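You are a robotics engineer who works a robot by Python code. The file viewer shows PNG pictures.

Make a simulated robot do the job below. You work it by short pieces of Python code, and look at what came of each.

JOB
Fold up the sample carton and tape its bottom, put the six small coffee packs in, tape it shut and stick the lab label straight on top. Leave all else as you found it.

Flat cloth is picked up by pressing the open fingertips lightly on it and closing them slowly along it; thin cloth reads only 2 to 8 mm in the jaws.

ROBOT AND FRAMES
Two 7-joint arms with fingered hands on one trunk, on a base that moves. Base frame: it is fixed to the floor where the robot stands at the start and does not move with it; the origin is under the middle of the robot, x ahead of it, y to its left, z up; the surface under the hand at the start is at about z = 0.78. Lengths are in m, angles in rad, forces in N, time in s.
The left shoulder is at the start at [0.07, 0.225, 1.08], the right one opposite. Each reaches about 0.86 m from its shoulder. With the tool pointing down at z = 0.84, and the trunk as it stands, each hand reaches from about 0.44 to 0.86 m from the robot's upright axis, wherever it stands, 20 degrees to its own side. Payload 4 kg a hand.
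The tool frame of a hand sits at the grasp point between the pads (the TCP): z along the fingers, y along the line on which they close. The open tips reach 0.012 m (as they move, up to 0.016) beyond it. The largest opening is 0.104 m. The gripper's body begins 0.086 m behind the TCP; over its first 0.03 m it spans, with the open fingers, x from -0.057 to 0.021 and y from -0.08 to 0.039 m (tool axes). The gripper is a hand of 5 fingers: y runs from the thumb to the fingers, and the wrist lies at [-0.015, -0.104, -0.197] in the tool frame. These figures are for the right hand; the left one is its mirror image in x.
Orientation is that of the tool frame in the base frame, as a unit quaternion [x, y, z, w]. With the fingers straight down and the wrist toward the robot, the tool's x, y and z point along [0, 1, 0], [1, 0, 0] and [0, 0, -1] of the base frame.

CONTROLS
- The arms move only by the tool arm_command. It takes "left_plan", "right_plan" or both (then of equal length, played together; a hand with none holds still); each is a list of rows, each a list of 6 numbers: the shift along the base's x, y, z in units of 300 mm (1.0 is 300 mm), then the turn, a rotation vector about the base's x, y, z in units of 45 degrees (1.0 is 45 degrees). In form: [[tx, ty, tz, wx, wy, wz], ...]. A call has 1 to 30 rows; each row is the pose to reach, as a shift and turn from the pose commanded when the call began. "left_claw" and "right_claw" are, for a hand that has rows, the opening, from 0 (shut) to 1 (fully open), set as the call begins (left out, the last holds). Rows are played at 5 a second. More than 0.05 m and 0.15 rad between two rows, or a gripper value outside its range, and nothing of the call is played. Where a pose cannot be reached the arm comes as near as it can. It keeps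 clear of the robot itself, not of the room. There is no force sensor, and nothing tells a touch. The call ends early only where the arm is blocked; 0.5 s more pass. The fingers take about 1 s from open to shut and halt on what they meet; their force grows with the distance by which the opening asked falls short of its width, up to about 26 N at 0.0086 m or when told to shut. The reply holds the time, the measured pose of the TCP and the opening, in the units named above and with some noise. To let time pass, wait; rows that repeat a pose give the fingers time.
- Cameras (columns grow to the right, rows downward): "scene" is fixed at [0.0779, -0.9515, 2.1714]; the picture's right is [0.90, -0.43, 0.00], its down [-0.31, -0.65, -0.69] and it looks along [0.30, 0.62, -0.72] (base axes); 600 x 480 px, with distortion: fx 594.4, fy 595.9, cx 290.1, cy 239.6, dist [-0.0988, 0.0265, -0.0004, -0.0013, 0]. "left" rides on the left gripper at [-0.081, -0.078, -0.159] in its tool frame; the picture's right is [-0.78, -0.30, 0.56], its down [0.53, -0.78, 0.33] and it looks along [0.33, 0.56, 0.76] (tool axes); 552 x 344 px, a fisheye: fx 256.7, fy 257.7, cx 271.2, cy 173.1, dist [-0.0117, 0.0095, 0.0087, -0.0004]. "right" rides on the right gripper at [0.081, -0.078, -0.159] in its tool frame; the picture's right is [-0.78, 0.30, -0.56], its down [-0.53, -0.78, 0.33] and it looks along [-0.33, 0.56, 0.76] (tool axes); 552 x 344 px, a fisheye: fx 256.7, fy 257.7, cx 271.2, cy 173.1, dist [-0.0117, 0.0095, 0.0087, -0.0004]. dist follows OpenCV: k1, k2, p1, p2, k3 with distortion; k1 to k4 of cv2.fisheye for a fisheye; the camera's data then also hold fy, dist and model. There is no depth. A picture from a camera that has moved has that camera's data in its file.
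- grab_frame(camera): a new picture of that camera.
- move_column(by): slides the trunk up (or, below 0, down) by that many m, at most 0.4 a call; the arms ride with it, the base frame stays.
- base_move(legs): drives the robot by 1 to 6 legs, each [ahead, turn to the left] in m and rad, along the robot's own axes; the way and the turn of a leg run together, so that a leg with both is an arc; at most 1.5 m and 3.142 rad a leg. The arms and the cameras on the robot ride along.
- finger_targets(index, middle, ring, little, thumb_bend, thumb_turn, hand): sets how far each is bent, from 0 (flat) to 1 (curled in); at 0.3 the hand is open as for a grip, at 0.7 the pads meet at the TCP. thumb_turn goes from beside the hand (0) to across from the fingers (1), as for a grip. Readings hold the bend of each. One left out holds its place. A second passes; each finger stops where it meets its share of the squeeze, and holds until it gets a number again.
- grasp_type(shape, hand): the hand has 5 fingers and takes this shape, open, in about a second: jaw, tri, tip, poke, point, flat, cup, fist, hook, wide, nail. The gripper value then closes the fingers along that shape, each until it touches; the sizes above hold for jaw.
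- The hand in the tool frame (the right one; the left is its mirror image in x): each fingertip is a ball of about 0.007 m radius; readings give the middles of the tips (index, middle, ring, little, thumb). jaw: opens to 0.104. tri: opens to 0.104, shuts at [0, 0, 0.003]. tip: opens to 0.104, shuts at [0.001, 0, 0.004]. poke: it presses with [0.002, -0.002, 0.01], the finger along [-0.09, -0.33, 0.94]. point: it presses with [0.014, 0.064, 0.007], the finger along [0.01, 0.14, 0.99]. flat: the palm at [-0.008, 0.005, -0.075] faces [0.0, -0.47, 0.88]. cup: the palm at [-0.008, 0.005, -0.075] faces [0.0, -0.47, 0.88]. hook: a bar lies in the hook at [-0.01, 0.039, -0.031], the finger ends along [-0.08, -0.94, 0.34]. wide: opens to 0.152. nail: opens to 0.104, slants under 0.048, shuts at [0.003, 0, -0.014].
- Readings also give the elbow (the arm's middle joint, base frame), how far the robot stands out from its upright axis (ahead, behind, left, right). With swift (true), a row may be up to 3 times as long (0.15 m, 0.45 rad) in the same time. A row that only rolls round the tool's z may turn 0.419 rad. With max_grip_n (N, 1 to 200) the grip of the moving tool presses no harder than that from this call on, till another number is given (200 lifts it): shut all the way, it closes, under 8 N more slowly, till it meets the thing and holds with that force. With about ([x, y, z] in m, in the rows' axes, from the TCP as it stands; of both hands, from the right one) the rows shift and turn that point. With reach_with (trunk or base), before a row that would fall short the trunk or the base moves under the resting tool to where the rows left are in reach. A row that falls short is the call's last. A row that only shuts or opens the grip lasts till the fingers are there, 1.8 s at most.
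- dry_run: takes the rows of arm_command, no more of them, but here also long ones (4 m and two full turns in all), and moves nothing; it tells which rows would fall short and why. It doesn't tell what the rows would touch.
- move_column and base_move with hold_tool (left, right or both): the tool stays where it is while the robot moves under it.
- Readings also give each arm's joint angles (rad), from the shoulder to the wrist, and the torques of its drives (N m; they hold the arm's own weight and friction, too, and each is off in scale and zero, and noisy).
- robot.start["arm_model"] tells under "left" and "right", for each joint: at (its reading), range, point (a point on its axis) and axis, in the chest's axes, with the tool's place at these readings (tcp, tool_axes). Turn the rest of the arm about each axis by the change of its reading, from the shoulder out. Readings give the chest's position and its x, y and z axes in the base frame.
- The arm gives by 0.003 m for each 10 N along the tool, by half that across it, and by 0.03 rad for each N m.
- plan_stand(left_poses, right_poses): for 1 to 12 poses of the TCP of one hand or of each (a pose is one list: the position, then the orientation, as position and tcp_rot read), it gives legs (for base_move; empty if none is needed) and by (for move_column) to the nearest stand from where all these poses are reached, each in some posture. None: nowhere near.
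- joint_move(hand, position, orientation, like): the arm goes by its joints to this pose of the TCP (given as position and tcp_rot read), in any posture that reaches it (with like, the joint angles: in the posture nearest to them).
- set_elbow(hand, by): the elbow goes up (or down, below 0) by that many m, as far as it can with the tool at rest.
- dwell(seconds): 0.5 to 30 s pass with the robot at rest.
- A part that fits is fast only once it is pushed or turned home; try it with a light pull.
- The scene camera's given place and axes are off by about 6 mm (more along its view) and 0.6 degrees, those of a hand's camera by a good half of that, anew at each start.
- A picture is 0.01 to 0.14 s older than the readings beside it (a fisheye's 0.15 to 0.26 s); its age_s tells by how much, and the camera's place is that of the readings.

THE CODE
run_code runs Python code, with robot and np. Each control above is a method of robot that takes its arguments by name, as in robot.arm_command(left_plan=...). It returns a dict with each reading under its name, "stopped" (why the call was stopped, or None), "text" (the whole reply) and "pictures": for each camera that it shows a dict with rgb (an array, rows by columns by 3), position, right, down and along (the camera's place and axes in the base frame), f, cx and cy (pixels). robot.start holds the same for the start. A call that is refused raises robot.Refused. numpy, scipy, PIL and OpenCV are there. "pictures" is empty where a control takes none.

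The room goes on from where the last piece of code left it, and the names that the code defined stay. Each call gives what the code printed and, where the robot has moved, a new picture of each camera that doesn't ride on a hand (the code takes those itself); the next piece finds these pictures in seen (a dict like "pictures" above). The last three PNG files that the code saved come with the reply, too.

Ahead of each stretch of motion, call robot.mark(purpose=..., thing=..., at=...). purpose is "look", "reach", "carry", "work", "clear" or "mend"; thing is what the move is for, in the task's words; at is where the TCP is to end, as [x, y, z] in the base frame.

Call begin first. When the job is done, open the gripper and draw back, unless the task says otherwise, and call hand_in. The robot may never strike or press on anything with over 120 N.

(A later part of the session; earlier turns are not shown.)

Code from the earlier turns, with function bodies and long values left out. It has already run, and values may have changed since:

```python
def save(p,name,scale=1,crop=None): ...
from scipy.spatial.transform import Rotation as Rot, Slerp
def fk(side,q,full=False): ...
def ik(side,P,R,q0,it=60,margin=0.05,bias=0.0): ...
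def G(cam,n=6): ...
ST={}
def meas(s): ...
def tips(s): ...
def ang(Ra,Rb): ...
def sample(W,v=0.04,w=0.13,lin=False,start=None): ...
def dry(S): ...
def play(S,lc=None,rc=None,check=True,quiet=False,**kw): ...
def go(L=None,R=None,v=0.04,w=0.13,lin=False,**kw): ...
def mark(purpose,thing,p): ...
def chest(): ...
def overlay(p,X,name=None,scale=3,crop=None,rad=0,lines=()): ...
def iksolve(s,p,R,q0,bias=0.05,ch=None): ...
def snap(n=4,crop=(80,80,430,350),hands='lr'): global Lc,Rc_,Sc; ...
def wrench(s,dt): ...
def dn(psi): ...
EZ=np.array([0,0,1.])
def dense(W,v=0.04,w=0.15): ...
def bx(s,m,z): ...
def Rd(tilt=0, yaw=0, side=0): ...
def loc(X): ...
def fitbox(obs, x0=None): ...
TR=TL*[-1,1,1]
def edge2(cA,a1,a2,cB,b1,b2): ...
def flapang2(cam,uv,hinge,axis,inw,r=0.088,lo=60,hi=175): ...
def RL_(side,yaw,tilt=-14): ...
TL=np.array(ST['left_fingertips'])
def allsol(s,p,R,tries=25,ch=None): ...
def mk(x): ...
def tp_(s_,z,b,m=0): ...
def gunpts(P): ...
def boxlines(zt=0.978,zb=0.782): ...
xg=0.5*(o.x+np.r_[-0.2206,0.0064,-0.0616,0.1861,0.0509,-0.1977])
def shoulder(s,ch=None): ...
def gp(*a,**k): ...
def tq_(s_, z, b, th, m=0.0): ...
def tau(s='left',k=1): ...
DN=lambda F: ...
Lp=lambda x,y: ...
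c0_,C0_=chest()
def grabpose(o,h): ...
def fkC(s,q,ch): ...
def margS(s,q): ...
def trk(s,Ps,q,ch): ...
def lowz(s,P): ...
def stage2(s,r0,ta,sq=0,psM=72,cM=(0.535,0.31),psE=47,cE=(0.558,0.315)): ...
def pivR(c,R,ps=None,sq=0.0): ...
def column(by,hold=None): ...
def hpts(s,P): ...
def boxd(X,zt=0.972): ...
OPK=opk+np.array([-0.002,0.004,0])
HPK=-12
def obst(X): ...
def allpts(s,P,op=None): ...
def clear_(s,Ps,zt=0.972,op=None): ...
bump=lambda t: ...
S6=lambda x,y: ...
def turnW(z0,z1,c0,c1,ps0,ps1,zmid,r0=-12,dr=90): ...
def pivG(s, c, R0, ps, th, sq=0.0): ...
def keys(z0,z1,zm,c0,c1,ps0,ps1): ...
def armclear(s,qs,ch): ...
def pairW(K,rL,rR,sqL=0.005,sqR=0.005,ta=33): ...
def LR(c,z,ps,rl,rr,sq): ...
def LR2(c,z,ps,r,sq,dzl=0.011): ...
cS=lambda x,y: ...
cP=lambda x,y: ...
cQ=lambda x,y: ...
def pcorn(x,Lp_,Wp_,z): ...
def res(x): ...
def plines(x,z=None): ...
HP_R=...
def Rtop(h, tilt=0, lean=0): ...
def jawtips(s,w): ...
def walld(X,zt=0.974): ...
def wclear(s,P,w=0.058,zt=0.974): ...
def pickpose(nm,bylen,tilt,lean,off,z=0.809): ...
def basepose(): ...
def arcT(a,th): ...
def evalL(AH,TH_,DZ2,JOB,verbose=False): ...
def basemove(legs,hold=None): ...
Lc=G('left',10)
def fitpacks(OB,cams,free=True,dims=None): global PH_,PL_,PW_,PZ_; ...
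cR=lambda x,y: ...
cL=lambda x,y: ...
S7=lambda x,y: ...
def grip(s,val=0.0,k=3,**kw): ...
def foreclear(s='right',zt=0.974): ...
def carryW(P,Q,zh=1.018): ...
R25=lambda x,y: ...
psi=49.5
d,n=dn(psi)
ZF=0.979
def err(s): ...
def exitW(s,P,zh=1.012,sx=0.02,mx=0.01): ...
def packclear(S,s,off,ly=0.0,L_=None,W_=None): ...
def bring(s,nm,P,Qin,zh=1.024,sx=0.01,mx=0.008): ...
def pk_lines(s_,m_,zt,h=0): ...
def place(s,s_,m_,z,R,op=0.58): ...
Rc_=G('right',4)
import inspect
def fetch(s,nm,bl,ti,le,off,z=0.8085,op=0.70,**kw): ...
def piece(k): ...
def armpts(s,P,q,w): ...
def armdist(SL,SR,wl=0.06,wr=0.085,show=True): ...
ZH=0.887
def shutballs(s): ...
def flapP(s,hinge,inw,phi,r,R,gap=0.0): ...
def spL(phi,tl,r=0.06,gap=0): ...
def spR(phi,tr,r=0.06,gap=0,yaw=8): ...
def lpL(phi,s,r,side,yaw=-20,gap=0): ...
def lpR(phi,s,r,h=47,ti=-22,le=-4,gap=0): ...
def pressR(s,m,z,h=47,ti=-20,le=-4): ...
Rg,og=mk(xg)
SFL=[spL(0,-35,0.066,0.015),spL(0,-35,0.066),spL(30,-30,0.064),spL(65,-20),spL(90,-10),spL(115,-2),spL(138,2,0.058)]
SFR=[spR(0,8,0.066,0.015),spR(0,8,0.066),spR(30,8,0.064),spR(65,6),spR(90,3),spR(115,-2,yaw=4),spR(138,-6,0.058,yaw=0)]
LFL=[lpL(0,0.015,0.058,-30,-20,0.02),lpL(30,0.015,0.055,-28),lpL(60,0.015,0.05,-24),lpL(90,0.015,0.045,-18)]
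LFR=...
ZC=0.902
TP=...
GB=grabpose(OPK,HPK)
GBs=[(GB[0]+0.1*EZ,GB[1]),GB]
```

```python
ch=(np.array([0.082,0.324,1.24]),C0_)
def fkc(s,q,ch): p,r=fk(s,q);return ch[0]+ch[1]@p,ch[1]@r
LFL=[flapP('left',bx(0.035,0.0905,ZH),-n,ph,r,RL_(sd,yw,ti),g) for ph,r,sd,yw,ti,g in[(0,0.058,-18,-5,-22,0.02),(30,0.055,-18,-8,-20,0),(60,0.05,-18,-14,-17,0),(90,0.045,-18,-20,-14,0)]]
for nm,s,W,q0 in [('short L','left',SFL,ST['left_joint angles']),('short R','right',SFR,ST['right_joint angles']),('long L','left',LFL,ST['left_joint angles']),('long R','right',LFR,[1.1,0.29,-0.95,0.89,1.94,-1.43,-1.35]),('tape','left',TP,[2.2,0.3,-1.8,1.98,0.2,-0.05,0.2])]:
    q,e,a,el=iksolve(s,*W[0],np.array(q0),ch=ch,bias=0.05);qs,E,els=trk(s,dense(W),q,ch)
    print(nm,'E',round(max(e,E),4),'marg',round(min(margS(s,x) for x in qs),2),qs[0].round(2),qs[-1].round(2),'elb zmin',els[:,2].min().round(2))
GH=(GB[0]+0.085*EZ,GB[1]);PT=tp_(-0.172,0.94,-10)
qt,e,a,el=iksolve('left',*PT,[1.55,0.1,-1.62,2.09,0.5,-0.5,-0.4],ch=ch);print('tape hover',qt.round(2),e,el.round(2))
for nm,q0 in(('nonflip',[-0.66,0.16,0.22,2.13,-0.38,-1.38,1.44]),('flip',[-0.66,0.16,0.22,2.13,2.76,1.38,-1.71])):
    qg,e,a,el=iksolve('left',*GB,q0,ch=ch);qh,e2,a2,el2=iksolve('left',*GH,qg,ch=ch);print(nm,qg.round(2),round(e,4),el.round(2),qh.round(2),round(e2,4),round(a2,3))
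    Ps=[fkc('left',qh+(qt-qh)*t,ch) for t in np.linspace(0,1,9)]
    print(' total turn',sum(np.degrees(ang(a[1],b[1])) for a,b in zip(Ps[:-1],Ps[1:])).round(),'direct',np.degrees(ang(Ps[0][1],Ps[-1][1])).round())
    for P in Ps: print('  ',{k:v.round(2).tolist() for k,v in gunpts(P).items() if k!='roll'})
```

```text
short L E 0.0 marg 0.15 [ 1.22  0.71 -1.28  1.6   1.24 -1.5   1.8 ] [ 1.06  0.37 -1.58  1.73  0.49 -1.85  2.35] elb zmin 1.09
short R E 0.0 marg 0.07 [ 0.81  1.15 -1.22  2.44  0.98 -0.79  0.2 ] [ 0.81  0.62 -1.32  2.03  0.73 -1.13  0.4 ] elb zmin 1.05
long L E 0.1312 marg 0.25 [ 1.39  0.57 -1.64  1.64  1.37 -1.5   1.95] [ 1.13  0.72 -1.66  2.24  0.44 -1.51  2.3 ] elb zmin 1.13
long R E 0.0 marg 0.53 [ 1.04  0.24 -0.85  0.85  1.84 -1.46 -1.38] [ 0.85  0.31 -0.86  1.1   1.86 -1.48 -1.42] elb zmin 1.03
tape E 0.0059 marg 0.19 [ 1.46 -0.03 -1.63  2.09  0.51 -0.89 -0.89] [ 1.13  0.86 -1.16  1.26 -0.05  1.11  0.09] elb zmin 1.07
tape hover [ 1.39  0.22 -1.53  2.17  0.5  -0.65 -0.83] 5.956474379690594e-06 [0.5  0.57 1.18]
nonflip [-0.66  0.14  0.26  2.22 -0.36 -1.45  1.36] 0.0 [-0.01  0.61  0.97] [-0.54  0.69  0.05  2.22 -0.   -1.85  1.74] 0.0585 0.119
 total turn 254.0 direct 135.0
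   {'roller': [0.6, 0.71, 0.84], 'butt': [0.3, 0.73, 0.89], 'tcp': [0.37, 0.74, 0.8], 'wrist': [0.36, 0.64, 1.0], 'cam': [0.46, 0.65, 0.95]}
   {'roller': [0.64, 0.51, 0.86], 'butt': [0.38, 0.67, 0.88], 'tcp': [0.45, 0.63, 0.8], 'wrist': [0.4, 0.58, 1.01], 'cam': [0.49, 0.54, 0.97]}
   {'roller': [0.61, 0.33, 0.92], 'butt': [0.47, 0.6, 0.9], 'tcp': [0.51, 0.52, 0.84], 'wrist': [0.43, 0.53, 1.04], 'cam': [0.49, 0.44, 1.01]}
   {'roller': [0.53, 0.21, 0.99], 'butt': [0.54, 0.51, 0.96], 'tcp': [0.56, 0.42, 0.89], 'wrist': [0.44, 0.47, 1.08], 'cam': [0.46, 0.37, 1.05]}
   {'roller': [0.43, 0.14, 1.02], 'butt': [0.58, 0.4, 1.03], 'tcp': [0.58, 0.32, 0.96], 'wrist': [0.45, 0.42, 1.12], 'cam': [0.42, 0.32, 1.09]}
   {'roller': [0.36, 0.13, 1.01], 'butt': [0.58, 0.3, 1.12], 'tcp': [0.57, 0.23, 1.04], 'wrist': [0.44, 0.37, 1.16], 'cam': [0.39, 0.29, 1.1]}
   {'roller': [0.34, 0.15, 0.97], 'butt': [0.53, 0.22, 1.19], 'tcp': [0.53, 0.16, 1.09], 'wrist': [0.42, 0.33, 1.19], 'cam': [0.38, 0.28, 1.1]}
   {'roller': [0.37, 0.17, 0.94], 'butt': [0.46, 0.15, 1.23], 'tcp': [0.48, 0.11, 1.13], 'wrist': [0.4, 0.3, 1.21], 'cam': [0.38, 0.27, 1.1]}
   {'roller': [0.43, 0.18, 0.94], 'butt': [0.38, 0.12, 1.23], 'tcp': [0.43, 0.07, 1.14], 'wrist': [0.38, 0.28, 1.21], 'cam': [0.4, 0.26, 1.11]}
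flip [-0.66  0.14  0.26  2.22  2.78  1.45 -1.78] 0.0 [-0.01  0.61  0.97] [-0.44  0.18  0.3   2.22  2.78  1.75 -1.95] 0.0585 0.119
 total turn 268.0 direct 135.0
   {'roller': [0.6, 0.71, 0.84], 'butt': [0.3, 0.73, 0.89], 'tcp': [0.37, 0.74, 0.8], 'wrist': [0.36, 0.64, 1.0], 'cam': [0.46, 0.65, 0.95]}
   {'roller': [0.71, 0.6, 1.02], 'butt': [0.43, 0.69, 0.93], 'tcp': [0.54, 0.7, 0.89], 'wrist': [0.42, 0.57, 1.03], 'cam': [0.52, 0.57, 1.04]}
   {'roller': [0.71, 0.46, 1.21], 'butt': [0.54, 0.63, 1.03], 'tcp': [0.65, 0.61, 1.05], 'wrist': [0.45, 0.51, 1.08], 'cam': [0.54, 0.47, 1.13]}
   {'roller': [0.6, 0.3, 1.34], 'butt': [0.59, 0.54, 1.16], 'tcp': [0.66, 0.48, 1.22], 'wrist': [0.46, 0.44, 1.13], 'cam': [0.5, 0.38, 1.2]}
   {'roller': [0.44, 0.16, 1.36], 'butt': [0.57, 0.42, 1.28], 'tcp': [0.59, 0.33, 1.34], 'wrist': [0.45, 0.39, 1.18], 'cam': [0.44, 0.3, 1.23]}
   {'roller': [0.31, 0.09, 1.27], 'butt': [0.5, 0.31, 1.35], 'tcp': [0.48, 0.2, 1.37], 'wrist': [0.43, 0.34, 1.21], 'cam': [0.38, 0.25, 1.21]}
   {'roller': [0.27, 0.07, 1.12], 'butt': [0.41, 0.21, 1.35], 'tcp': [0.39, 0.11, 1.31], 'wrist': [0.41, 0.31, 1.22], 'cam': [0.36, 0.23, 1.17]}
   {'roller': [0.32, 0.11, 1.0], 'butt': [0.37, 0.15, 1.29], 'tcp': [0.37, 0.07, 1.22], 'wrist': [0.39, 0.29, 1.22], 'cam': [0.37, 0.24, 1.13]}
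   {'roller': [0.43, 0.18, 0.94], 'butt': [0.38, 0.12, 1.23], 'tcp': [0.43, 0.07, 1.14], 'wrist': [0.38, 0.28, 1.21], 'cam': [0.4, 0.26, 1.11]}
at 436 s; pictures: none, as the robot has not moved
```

```python
src=inspect.getsource(ik).replace("        J=np.r_[","        en=np.linalg.norm(e);e=e*min(1,0.02/max(en,1e-9))\n        J=np.r_[")
exec(src)
for nm,s,W,q0 in [('long L','left',LFL,ST['left_joint angles']),('tape','left',TP,[2.2,0.3,-1.8,1.98,0.2,-0.05,0.2])]:
    q,e,a,el=iksolve(s,*W[0],np.array(q0),ch=ch,bias=0.05);qs,E,els=trk(s,dense(W,0.02,0.08),q,ch)
    print(nm,'E',round(max(e,E),4),'marg',round(min(margS(s,x) for x in qs),2),qs[0].round(2),qs[-1].round(2),'elb zmin',els[:,2].min().round(2))
sl=Slerp([0,1],Rot.from_matrix([GB[1],PT[1]]));print(Rot.from_matrix(PT[1]@GB[1].T).as_rotvec().round(2))
wr=lambda P:P[0]+P[1]@[0.015,-0.104,-0.197]
def viawrist(w,R): return (np.array(w)-R@[0.015,-0.104,-0.197],R)
for nm,q0 in(('nonflip',[-0.66,0.16,0.22,2.13,-0.38,-1.38,1.44]),('flip',[-0.66,0.16,0.22,2.13,2.76,1.38,-1.71])):
    qg,e,a,el=iksolve('left',*GB,q0,ch=ch);qh,e2,a2,el2=iksolve('left',*GH,qg,ch=ch);print(nm,qg.round(2),round(e,4),el.round(2),qh.round(2),round(e2,4),round(a2,3),np.linalg.norm(wr(GH)-shoulder('left',ch)).round(3))
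    W=[GB,(GB[0]+[0.015,0,0.06],GB[1])]+[viawrist(w,sl(t).as_matrix()) for w,t in[([0.42,0.60,1.09],0.15),([0.46,0.52,1.16],0.4),([0.45,0.42,1.22],0.68),([0.41,0.33,1.24],0.9)]]+[PT]
    D=dense(W,0.02,0.07);qs,E,els=trk('left',D,qg,ch);print(' E',E)
    for P,q,el in list(zip(D,qs,els))[::5]+[(D[-1],qs[-1],els[-1])]: print('  ',q.round(1),el.round(2),{k:v.round(2).tolist() for k,v in gunpts(P).items() if k in('roller','tcp','roll')})
```

```text
long L E 0.0079 marg 0.06 [ 0.83  0.89 -1.19  2.45  0.69 -1.7   2.28] [ 0.74  0.68 -1.23  2.24  0.31 -1.63  1.99] elb zmin 1.05
tape E 0.0056 marg 0.12 [ 1.46 -0.03 -1.63  2.09  0.51 -0.9  -0.89] [ 1.06  0.84 -1.04  1.26 -0.14  1.11  0.15] elb zmin 1.07
[-1.62  0.61  1.66]
nonflip [-0.66  0.14  0.26  2.22 -0.36 -1.45  1.36] 0.0 [-0.01  0.61  0.97] [-0.56 -0.    0.42  2.46 -0.36 -1.64  1.04] 0.0034 0.005 0.249
 E 0.1030592235261989
   [-0.7  0.1  0.3  2.2 -0.4 -1.4  1.4] [-0.01  0.61  0.97] {'roller': [0.56, 0.68, 0.83], 'roll': [0.45, 0.74, 0.82], 'tcp': [0.34, 0.72, 0.76]}
   [-0.5  0.1  0.3  2.4 -0.3 -1.7  1.2] [0.04 0.6  0.94] {'roller': [0.58, 0.68, 0.89], 'roll': [0.47, 0.74, 0.89], 'tcp': [0.36, 0.71, 0.83]}
   [ 0.1 -0.3  0.5  2.3 -0.8 -2.   0.7] [0.21 0.44 0.93] {'roller': [0.64, 0.68, 0.92], 'roll': [0.52, 0.71, 0.91], 'tcp': [0.42, 0.65, 0.87]}
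   [-0.2 -0.3  0.2  2.4 -0.6 -2.   1.2] [0.13 0.44 0.93] {'roller': [0.64, 0.64, 0.93], 'roll': [0.51, 0.65, 0.93], 'tcp': [0.42, 0.56, 0.91]}
   [-0.3 -0.3  0.   2.5 -0.3 -2.   1.8] [0.08 0.44 0.94] {'roller': [0.62, 0.6, 0.92], 'roll': [0.5, 0.58, 0.94], 'tcp': [0.42, 0.47, 0.94]}
   [-0.3 -0.2 -0.2  2.5  0.2 -2.   2.4] [0.08 0.48 0.93] {'roller': [0.59, 0.54, 0.93], 'roll': [0.47, 0.5, 0.96], 'tcp': [0.42, 0.39, 0.99]}
   [ 0.   0.1 -0.2  2.3  1.  -2.   2.9] [0.2  0.56 0.91] {'roller': [0.56, 0.47, 0.94], 'roll': [0.45, 0.41, 0.98], 'tcp': [0.43, 0.3, 1.04]}
   [-0.1 -0.3 -0.2  2.4  0.7 -2.   2.9] [0.15 0.43 0.93] {'roller': [0.52, 0.38, 0.95], 'roll': [0.43, 0.32, 1.01], 'tcp': [0.43, 0.22, 1.08]}
   [-0.1 -0.3 -0.2  2.2  0.9 -1.8  2.9] [0.17 0.43 0.93] {'roller': [0.48, 0.29, 0.96], 'roll': [0.41, 0.23, 1.04], 'tcp': [0.43, 0.15, 1.13]}
   [-0.4 -0.3 -0.6  2.1  1.  -1.   2.9] [0.07 0.43 0.95] {'roller': [0.43, 0.18, 0.94], 'roll': [0.38, 0.12, 1.04], 'tcp': [0.43, 0.07, 1.14]}
   [-0.4 -0.3 -0.6  2.1  1.  -1.   2.9] [0.07 0.43 0.95] {'roller': [0.43, 0.18, 0.94], 'roll': [0.38, 0.12, 1.04], 'tcp': [0.43, 0.07, 1.14]}
flip [-0.66  0.14  0.26  2.22  2.78  1.45 -1.78] 0.0 [-0.01  0.61  0.97] [-0.57  0.02  0.41  2.46  2.79  1.65 -2.08] 0.0036 0.005 0.249
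 E 0.10933157577323277
   [-0.7  0.1  0.3  2.2  2.8  1.4 -1.8] [-0.01  0.61  0.97] {'roller': [0.56, 0.68, 0.83], 'roll': [0.45, 0.74, 0.82], 'tcp': [0.34, 0.72, 0.76]}
   [-0.5  0.   0.4  2.4  2.8  1.7 -2. ] [0.04 0.58 0.94] {'roller': [0.58, 0.68, 0.89], 'roll': [0.47, 0.74, 0.89], 'tcp': [0.36, 0.71, 0.83]}
   [ 0.  -0.3  0.5  2.3  2.4  1.9 -2.4] [0.19 0.45 0.92] {'roller': [0.64, 0.68, 0.92], 'roll': [0.52, 0.71, 0.91], 'tcp': [0.42, 0.65, 0.87]}
   [-0.2 -0.3  0.2  2.4  2.6  1.9 -1.9] [0.11 0.45 0.93] {'roller': [0.64, 0.64, 0.93], 'roll': [0.51, 0.65, 0.93], 'tcp': [0.42, 0.56, 0.91]}
   [-0.4 -0.3  0.   2.5  2.8  1.9 -1.4] [0.07 0.45 0.94] {'roller': [0.62, 0.6, 0.92], 'roll': [0.5, 0.58, 0.94], 'tcp': [0.42, 0.47, 0.94]}
   [-0.4 -0.3 -0.4  2.5  2.8  1.9 -0.8] [0.06 0.44 0.95] {'roller': [0.59, 0.54, 0.93], 'roll': [0.47, 0.5, 0.96], 'tcp': [0.42, 0.39, 0.99]}
   [-0.3 -0.3 -0.8  2.5  2.8  1.9 -0.2] [0.07 0.44 0.94] {'roller': [0.56, 0.47, 0.94], 'roll': [0.45, 0.41, 0.98], 'tcp': [0.43, 0.3, 1.04]}
   [-0.2 -0.3 -1.1  2.5  2.8  1.9  0.4] [0.12 0.43 0.93] {'roller': [0.52, 0.38, 0.95], 'roll': [0.43, 0.32, 1.01], 'tcp': [0.43, 0.22, 1.08]}
   [-0.2 -0.3 -1.2  2.5  2.8  1.5  0.8] [0.11 0.43 0.94] {'roller': [0.48, 0.29, 0.96], 'roll': [0.41, 0.23, 1.04], 'tcp': [0.43, 0.15, 1.13]}
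   [ 0.1 -0.3 -1.3  2.2  2.8  1.2  1.4] [0.19 0.42 0.93] {'roller': [0.43, 0.18, 0.94], 'roll': [0.38, 0.12, 1.04], 'tcp': [0.43, 0.07, 1.14]}
   [ 0.1 -0.3 -1.3  2.2  2.8  1.2  1.4] [0.19 0.42 0.93] {'roller': [0.43, 0.18, 0.94], 'roll': [0.38, 0.12, 1.04], 'tcp': [0.43, 0.07, 1.14]}
at 436 s; pictures: none, as the robot has not moved
```

```python
mark('reach','short top flaps',bx(-0.183,0.02,1.02))
basemove([[-0.135,0]])
print(chest()[0],np.degrees(basepose()[1]))
column(1.232-chest()[0][2],hold='both')
print(chest()[0],loc(meas('left')[0]),loc(meas('right')[0]))
snap()
overlay(Rc_,[], 'r.png',2.2,lines=boxlines(ZF));overlay(Lc,[], 'l.png',2.2,lines=boxlines(ZF));
```

```text
base [-0.1346  0.0093  0.    ] -0.11 None
left p [0.623  0.4608 1.021 ] err mm [-3.7 -3.2  1.3] rot [-0.6  0.2  1.2] w 0.0597 q [ 1.49  0.76 -1.14  1.64  1.48 -1.82  1.81] elb [0.42 0.73 1.12]
right p [0.409  0.1906 1.0222] err mm [-4.9  1.9  2.1] rot [-0.2 -0.2 -0. ] w 0.0967 q [ 1.42  1.05 -1.06  2.45  1.58 -1.19  0.33] elb [ 0.27 -0.2   1.12]
[0.0639 0.3253 1.1356] -5.483943151126357
column 0.0943 None
left p [0.6223 0.4601 1.0216] err mm [-4.3 -3.9  1.9] rot [-0.6  0.2  1.2] w 0.0597 q [ 1.32  0.8  -1.21  1.69  1.36 -1.64  1.81] elb [0.41 0.74 1.18]
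right p [0.4086 0.1905 1.0218] err mm [-5.3  1.8  1.7] rot [-0.2 -0.2 -0. ] w 0.0967 q [ 1.18  1.09 -1.22  2.48  1.25 -1.02  0.3 ] elb [ 0.25 -0.2   1.17]
[0.0618 0.3256 1.2299] [0.161  0.035  1.0216] [-0.1828  0.0225  1.0218]
at 441 s; pictures: scene, s.png, r.png, l.png
```

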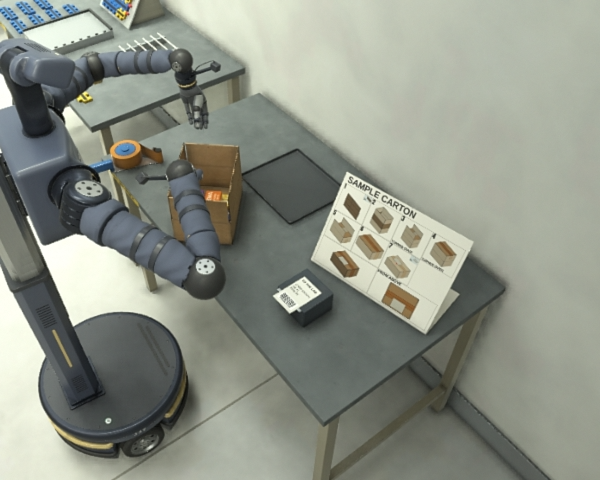

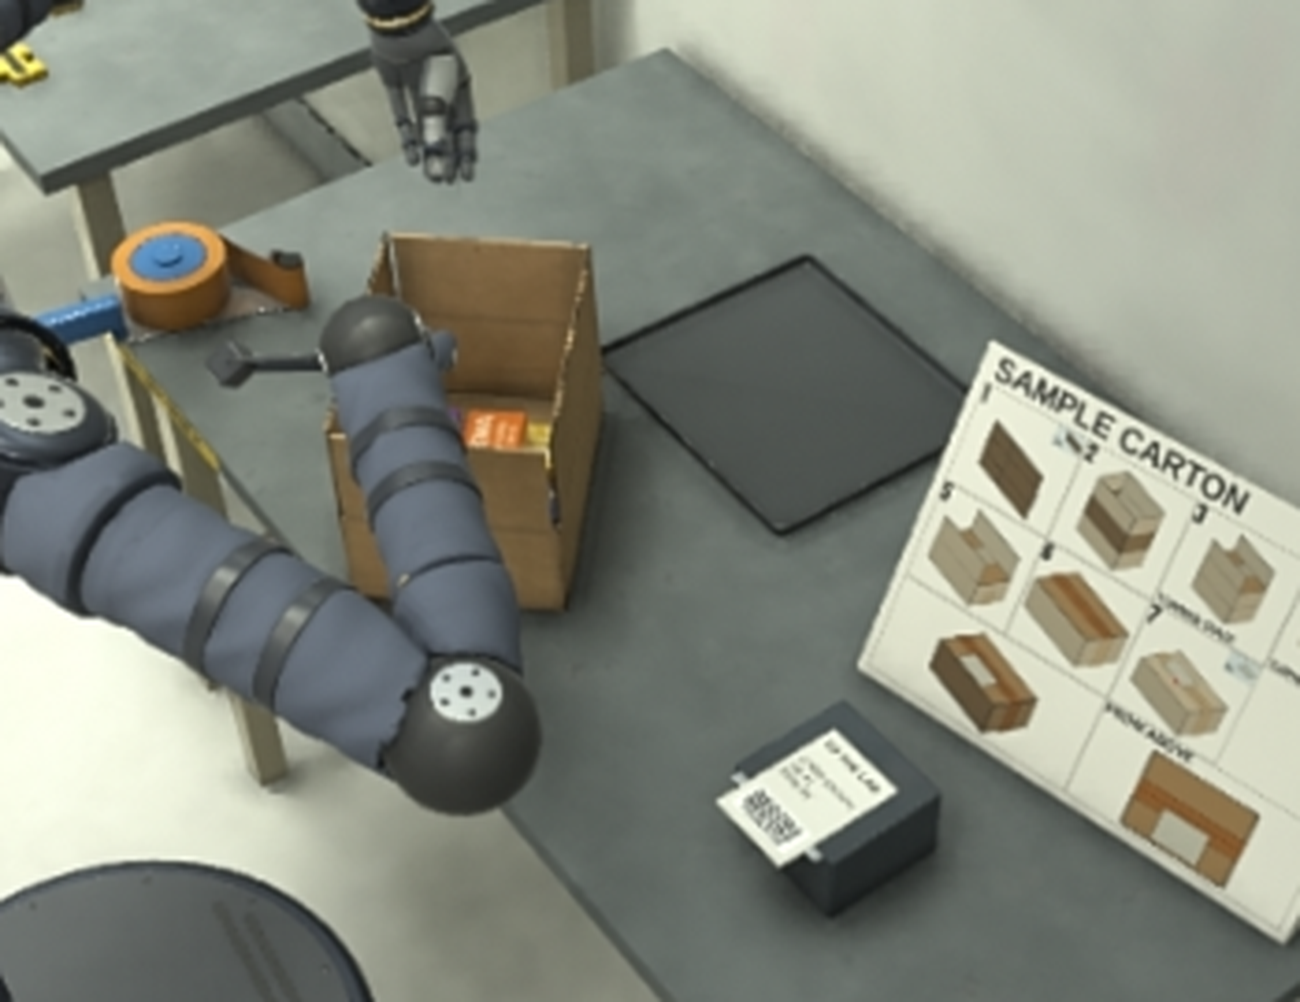

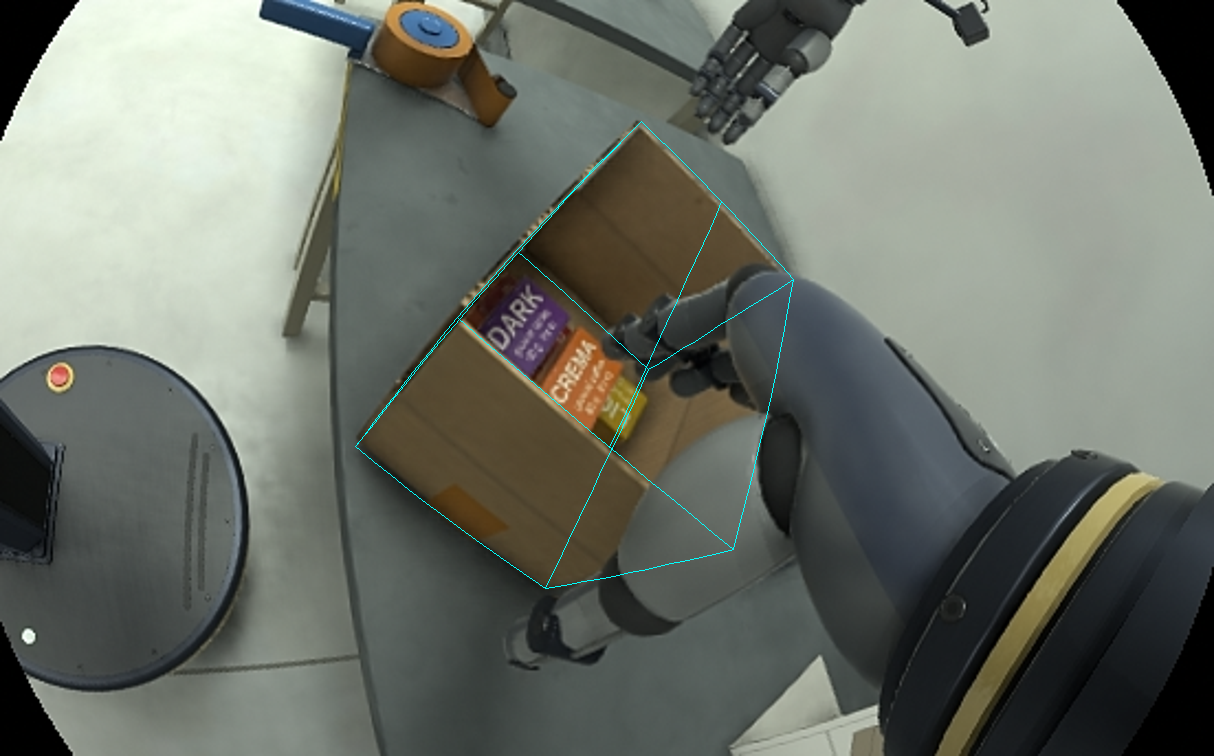

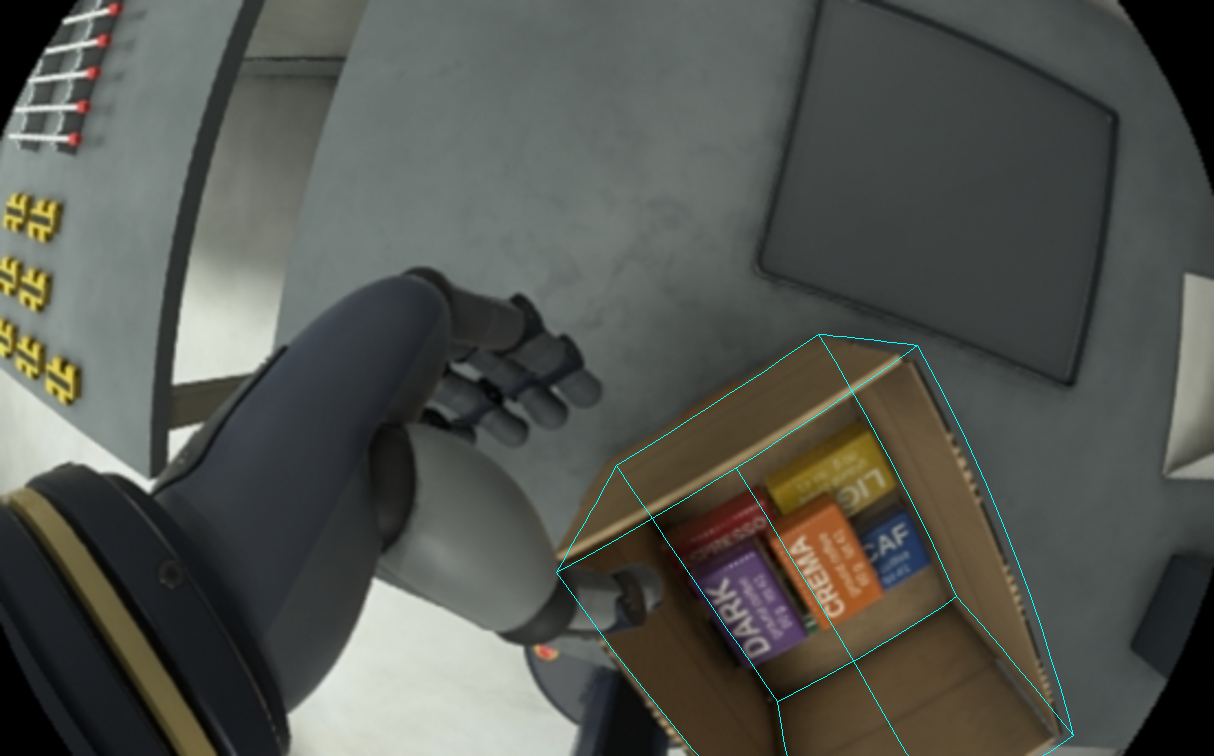

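```python
x=fitbox([(Rc_,Lp(358,446),(-0.133,0.0925,0.782)),(Rc_,Lp(546,588),(-0.133,-0.0925,0.782)),(Rc_,Lp(640,123),(0.133,0.0905,0.979)),(Rc_,Lp(461,320),(-0.131,0.088,0.979)),(Lc,Lp(819,334),(0.133,-0.0925,0.782)),(Lc,Lp(908,352),(0.131,-0.088,0.979)),(Lc,Lp(1057,735),(-0.131,-0.089,0.979))])
bc=np.array([x[0],x[1],0]);psi=x[2];d,n=dn(psi)
def spR(phi,tr,r=0.06,gap=0,yaw=8): return flapP('right',bx(-0.131,0.008,ZH-0.002),d,phi,r,Rd(tr,yaw,6),gap)
EL=np.array([-0.004,-0.0035,0.001]);ER=np.array([-0.0045,0.0015,0.0015])
cL=lambda P:(P[0]-EL,P[1]);cR=lambda P:(P[0]-ER,P[1])
a=spL(0,-35,0.066,0.016);b=spR(0,6,0.066,0.014)
WL=[(a[0]+0.058*EZ+0.008*d,a[1]),a,spL(0,-35,0.066),spL(30,-30,0.064),spL(65,-20),spL(90,-10),spL(120,-2)]
WR=[(b[0]+0.058*EZ-0.004*d,b[1]),b,spR(0,6,0.066),spR(30,6,0.064),spR(65,5),spR(90,3),spR(120,-2,yaw=4)]
S=sample({'left':[cL(P) for P in WL],'right':[cR(P) for P in WR]},[0.008,0.022,0.012,0.014,0.014,0.014,0.012],0.1);print(len(S['left']),dry(S)[:300])
def longd(s,P):
    b=shutballs(s);X=np.r_[hpts(s,P)[[0,1,2,3,4,5,6,7,10]],P[0]+b[:,:3]@P[1].T];r=np.r_[HP_R[[0,1,2,3,4,5,6,7,10],3],b[:,3]];l=np.array([loc(x) for x in X])
    return (np.sqrt((np.abs(l[:,1])-0.0905)**2+np.maximum(l[:,2]-ZF,0)**2+np.maximum(np.abs(l[:,0])-0.133,0)**2)-0.002-r).min().round(3).item()
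for s,W in(('left',WL+[spL(138,2,0.058)]),('right',WR+[spR(138,-6,0.058,yaw=0)])): print(s,[longd(s,P) for P in W],[loc(P[0]).round(3).tolist() for P in W])
dm,qL,qR=armdist(S['left'],S['right'],0,0)
```

```text
fit [ 0.5441  0.3162 49.4535] res mm [2.7 1.7 1.7 2.3 1.7 1.1 6. ]
21 every row is in reach
left fingertips at the last pose, as now bent (base frame): [[0.535, 0.507, 0.863], [0.521, 0.514, 0.861], [0.506, 0.523, 0.862], [0.492, 0.534, 0.872], [0.494, 0.444, 0.867]]
right fingertips at the last pose, as now bent (base frame): [[0.444, 0.414, 0.862], [0.46, 0.408, 0.8
left [0.071, 0.06, 0.052, 0.042, 0.031, 0.027, 0.023, 0.023] [[0.169, -0.008, 1.009], [0.161, -0.008, 0.951], [0.145, -0.008, 0.951], [0.11, -0.008, 0.947], [0.082, -0.008, 0.923], [0.071, -0.008, 0.899], [0.072, -0.008, 0.867], [0.079, -0.008, 0.854]]
right [0.07, 0.046, 0.043, 0.043, 0.04, 0.031, 0.025, 0.026] [[-0.184, 0.008, 1.009], [-0.18, 0.008, 0.951], [-0.166, 0.008, 0.951], [-0.119, 0.008, 0.952], [-0.083, 0.008, 0.923], [-0.071, 0.008, 0.898], [-0.073, 0.008, 0.866], [-0.083, 0.008, 0.85]]
E 0.0 0.0 qL [ 1.12  0.39 -1.54  1.72  0.59 -1.8   2.29] qR [ 0.93  0.65 -1.34  1.93  1.01 -0.96  0.24]
[0.257, 0.261, 0.263, 0.264, 0.264, 0.261, 0.258, 0.252, 0.236, 0.21, 0.183, 0.156, 0.132, 0.107, 0.084, 0.063, 0.044, 0.027, 0.022, 0.019, 0.017]
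at 443 s; pictures: scene
```

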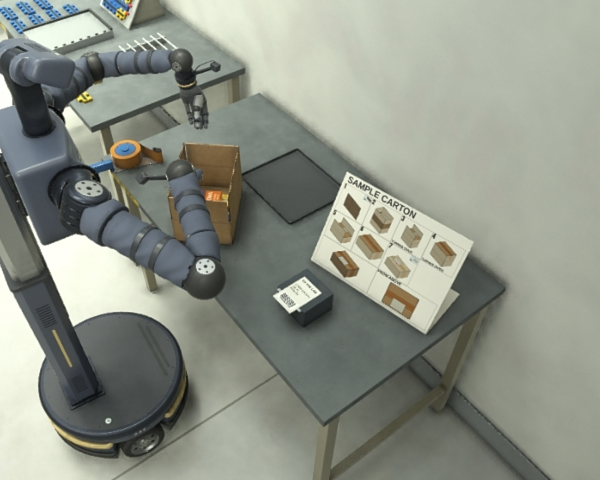

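```python
WL[-1]=spL(120,-6);WL[-2]=spL(90,-12)
S=sample({'left':[cL(P) for P in WL],'right':[cR(P) for P in WR]},[0.007,0.022,0.012,0.014,0.014,0.014,0.012],0.1)
t0={s:tau(s) for s in('left','right')}
mark('work','short top flaps',WR[-1][0])
play(S,lc=0.0,rc=0.0,max_grip_n=200)
print(loc(tips('left')),loc(tips('right')))
print(ST['left_fingertips'],ST['right_fingertips'])
t1={s:tau(s) for s in('left','right')}
snap()
```

```text
left p [0.5962 0.3651 0.8705] err mm [-4.8 -4.   4.2] rot [-0.9 -0.2  0.6] w 0.0 q [ 1.18  0.42 -1.58  1.75  0.7  -1.73  2.34] elb [0.45 0.63 1.11]
right p [0.4916 0.2701 0.8718] err mm [-3.5  5.7  7.7] rot [ 0.2 -1.   0.5] w 0.0202 q [ 0.98  0.66 -1.4   1.96  0.99 -0.93  0.29] elb [ 0.33 -0.11  1.08]
[[ 0.0715 -0.0144  0.8683]
 [ 0.0726  0.0037  0.8659]
 [ 0.0749  0.0199  0.866 ]
 [ 0.0774  0.035   0.8748]
 [ 0.0723 -0.005   0.8697]] [[-0.0323  0.018   0.8651]
 [-0.0679 -0.0009  0.8697]
 [-0.0454 -0.0154  0.8694]
 [-0.0439 -0.0307  0.8796]
 [-0.0549  0.0141  0.8785]]
[[-0.0062, 0.0007, 0.0031], [0.012, 0.002, 0.0026], [0.028, 0.0042, -0.0002], [0.0415, 0.0056, -0.0115], [0.0028, 0.0013, 0.0002]] [[0.0045, 0.0375, 0.0063], [-0.011, 0.0003, 0.0011], [-0.0272, 0.0216, -0.0006], [-0.0416, 0.0216, -0.0121], [0.0036, 0.0143, -0.0067]]
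at 448 s; pictures: scene, l.png, r.png, s.png
```

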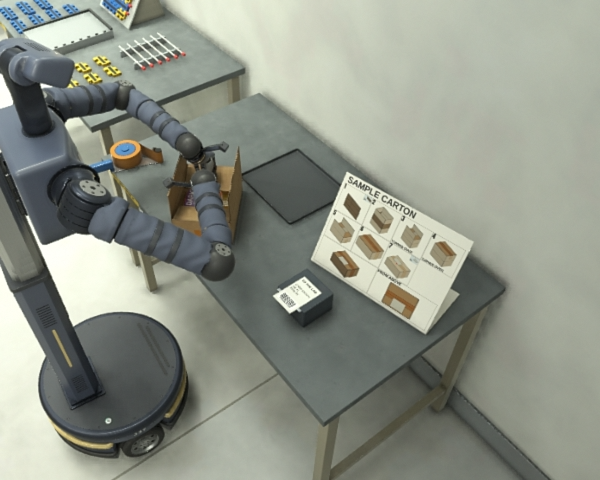

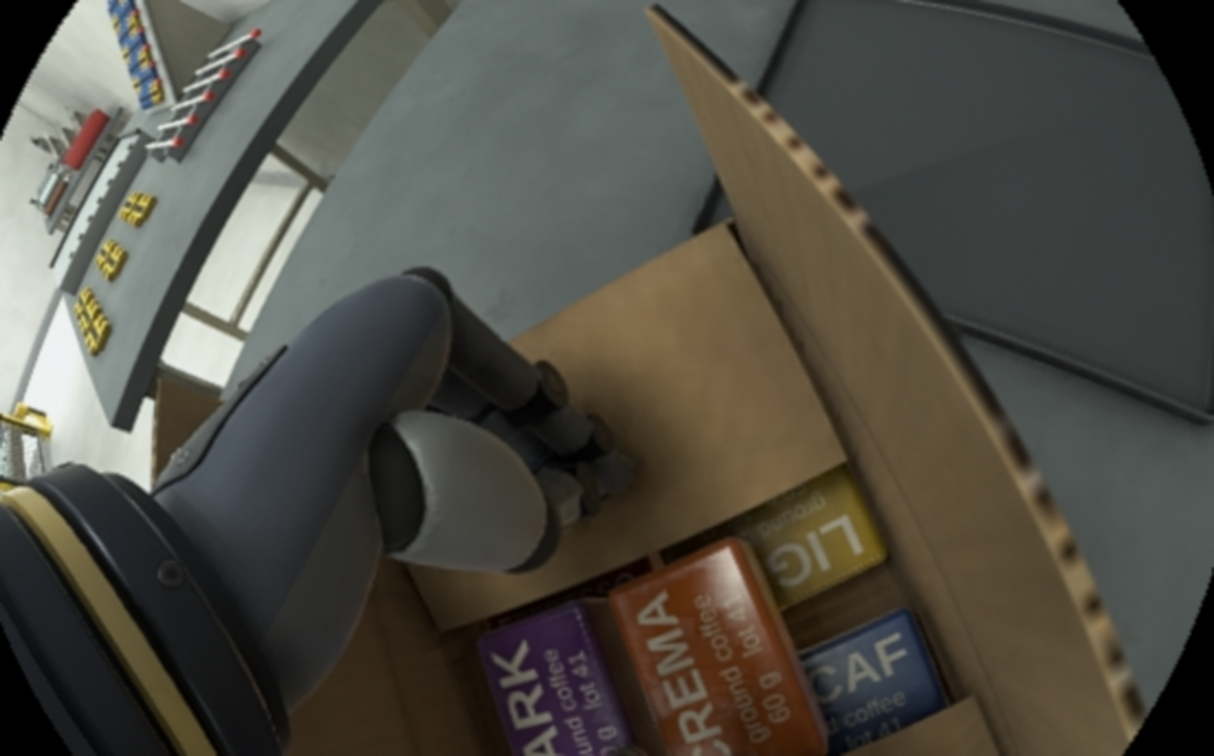

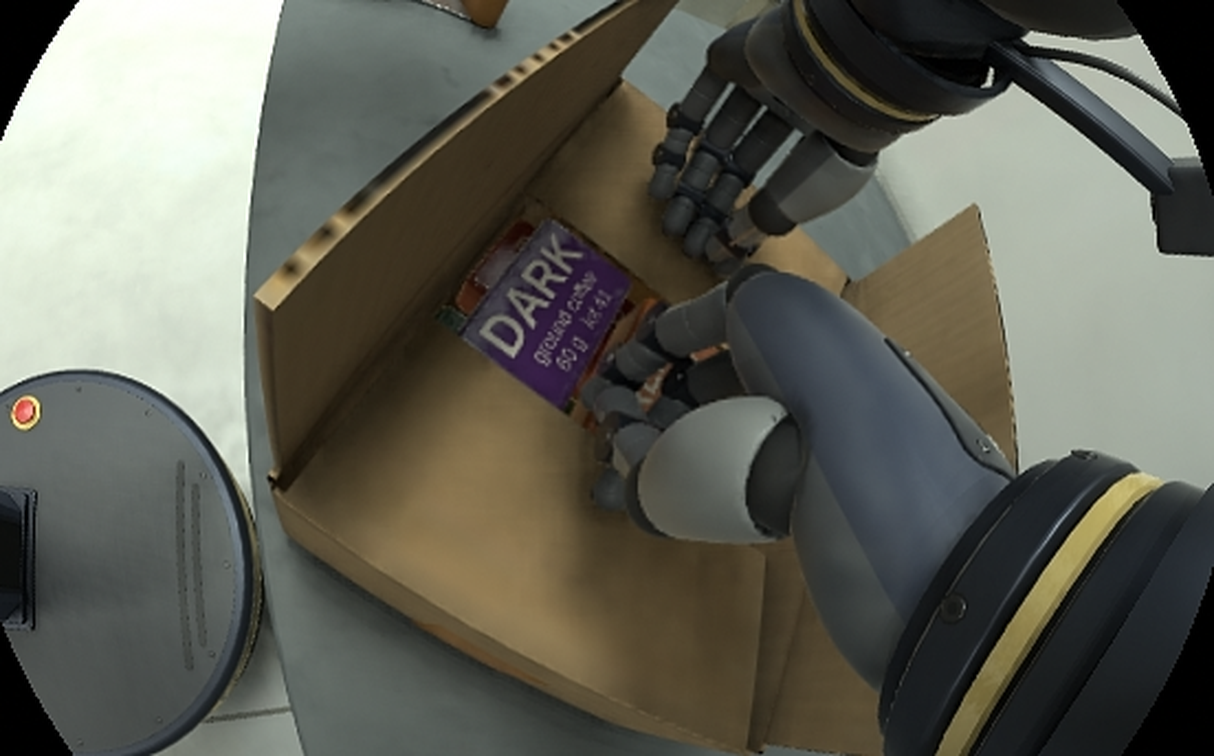

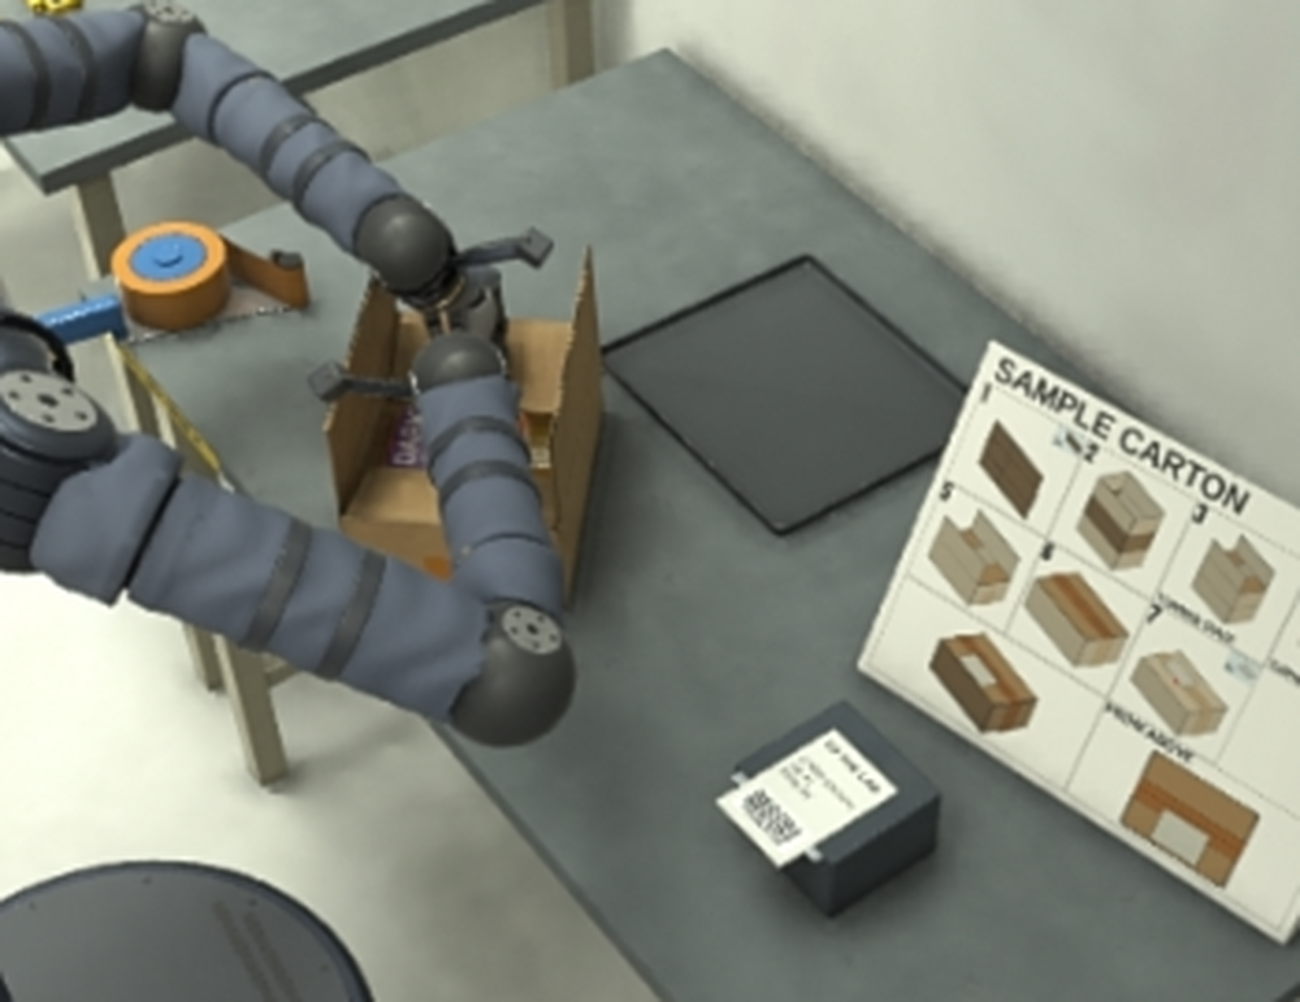

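```python
print('F',{s:DN(wrench(s,t1[s]-t0[s])) for s in t0})
X,dr=edge2(Lc,Lp(441,632),Lp(847,462),Rc_,Lp(535,199),Lp(655,290));print('far tip',loc(X),dr@np.array([d,n,EZ]).T)
X,dr=edge2(Lc,Lp(870,745),Lp(975,698),Rc_,Lp(443,325),Lp(590,432));print('near tip',loc(X),dr@np.array([d,n,EZ]).T)
print(flapang2(Lc,Lp(847,462),bx(0.131,0,0.885),n,-d,0.089),flapang2(Rc_,Lp(443,325),bx(-0.131,0,0.885),n,d,0.089),flapang2(Lc,Lp(975,698),bx(-0.131,0,0.885),n,d,0.089))
overlay(Lc,[], 'l.png',5,(180,190,470,344),lines=pk_lines(0.0,0.047,0.8545,90)+pk_lines(0.001,-0.012,0.8545,90))
overlay(Rc_,[], 'r.png',7,(180,70,340,240),lines=pk_lines(0.0,0.047,0.8545,90)+pk_lines(0.001,-0.012,0.8545,90));
```

```text
F {'left': array([-1.6, -0.7, -5. ]), 'right': array([-9.2,  1. , -4.4])}
far tip [ 0.0453 -0.006   0.8519] [-0.0468 -0.9981  0.039 ]
near tip [-0.0454 -0.0016  0.8565] [-0.0458 -0.9982  0.0396]
(np.float64(98.75), np.float64(0.0038)) (np.float64(106.25), np.float64(0.0001)) (np.float64(92.25), np.float64(0.0))
at 448 s; pictures: l.png, r.png
```

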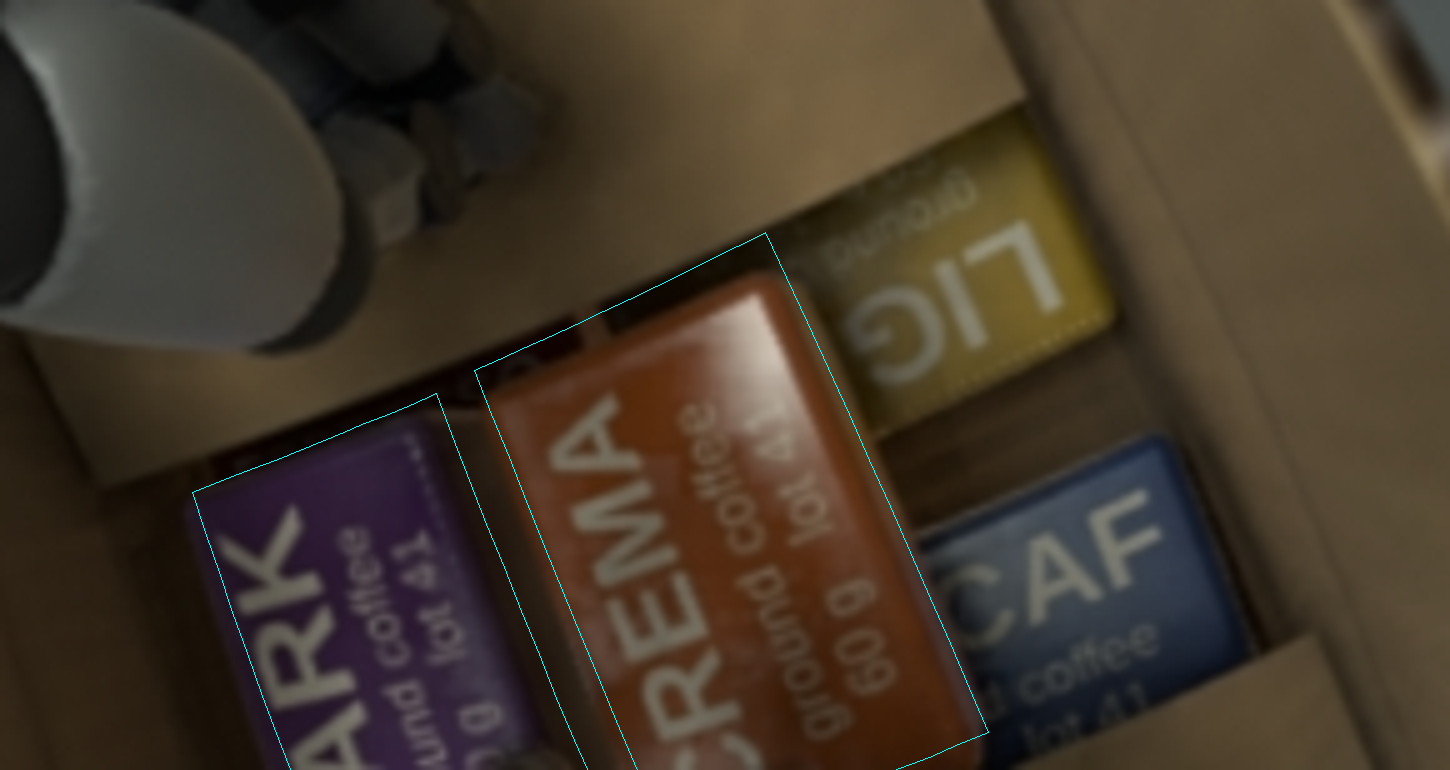

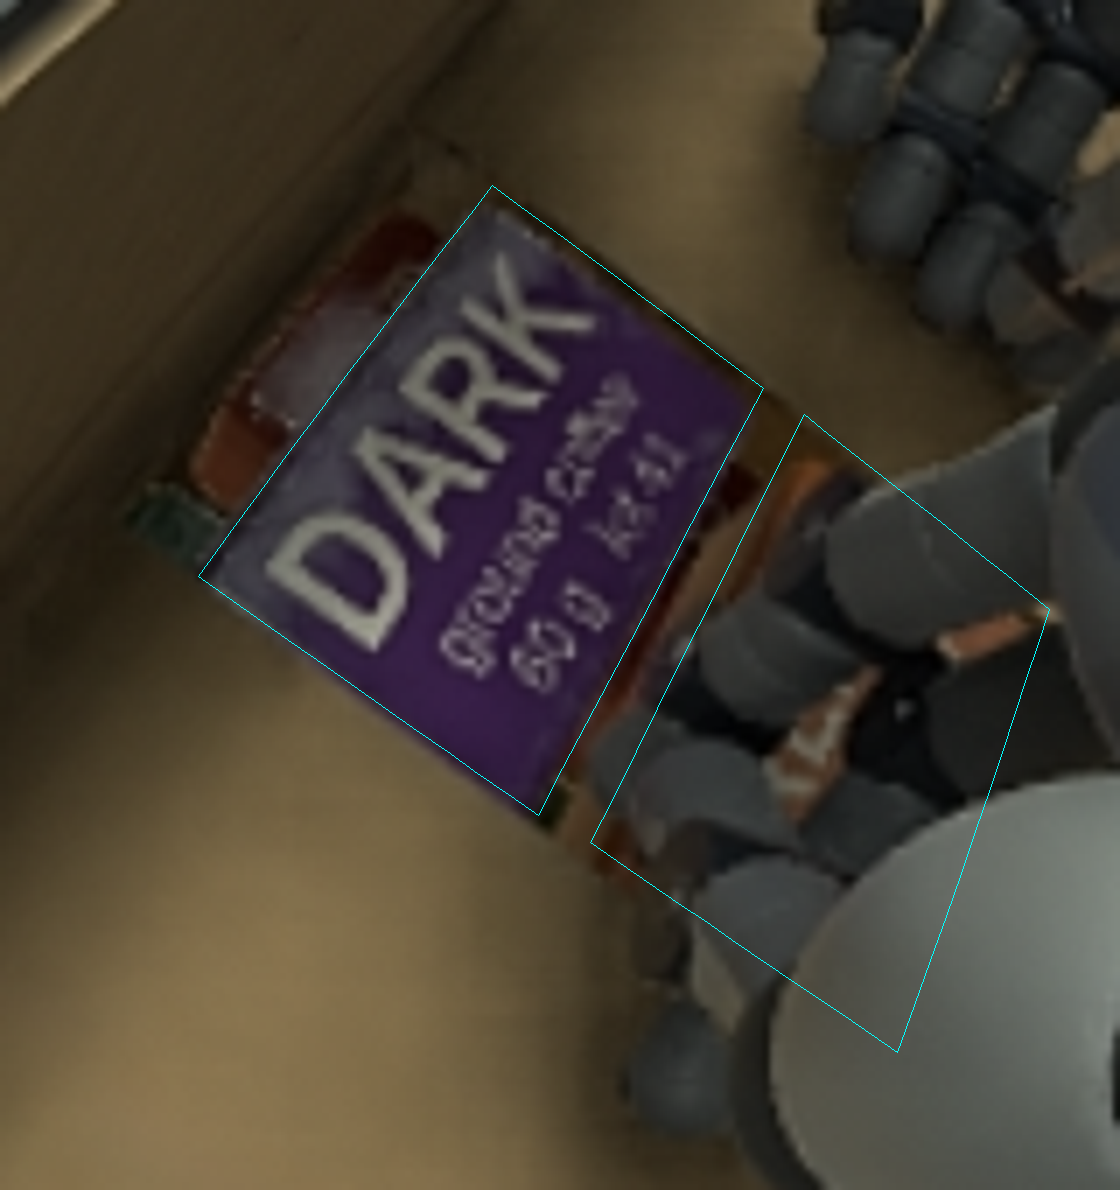

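```python
TL=np.array(ST['left_fingertips'])
mark('work','far short top flap',spL(141,-3,0.058)[0])
go(L=[cL(spL(130,-4,0.059)),cL(spL(142,-3,0.058))],v=0.006)
print(loc(tips('left')))
Lc=G('left',4);Rc_=G('right',4);save(Lc,'l.png',2.2);save(Rc_,'r.png',2.2)
print(flapang2(Lc,Lp(847,462),bx(0.131,0,0.885),n,-d,0.091))
```

```text
left p [0.5983 0.3708 0.8579] err mm [-6.5 -2.9  6. ] rot [-0.9 -0.4  0.7] w 0.0 q [ 1.17  0.4  -1.62  1.72  0.65 -1.73  2.36] elb [0.45 0.63 1.11]
[[ 0.0774 -0.0123  0.8558]
 [ 0.0791  0.0054  0.8531]
 [ 0.0806  0.022   0.8535]
 [ 0.0825  0.0371  0.8625]
 [ 0.0785 -0.0038  0.8568]]
(np.float64(90.0), np.float64(0.0))
at 449 s; pictures: scene, l.png, r.png
```

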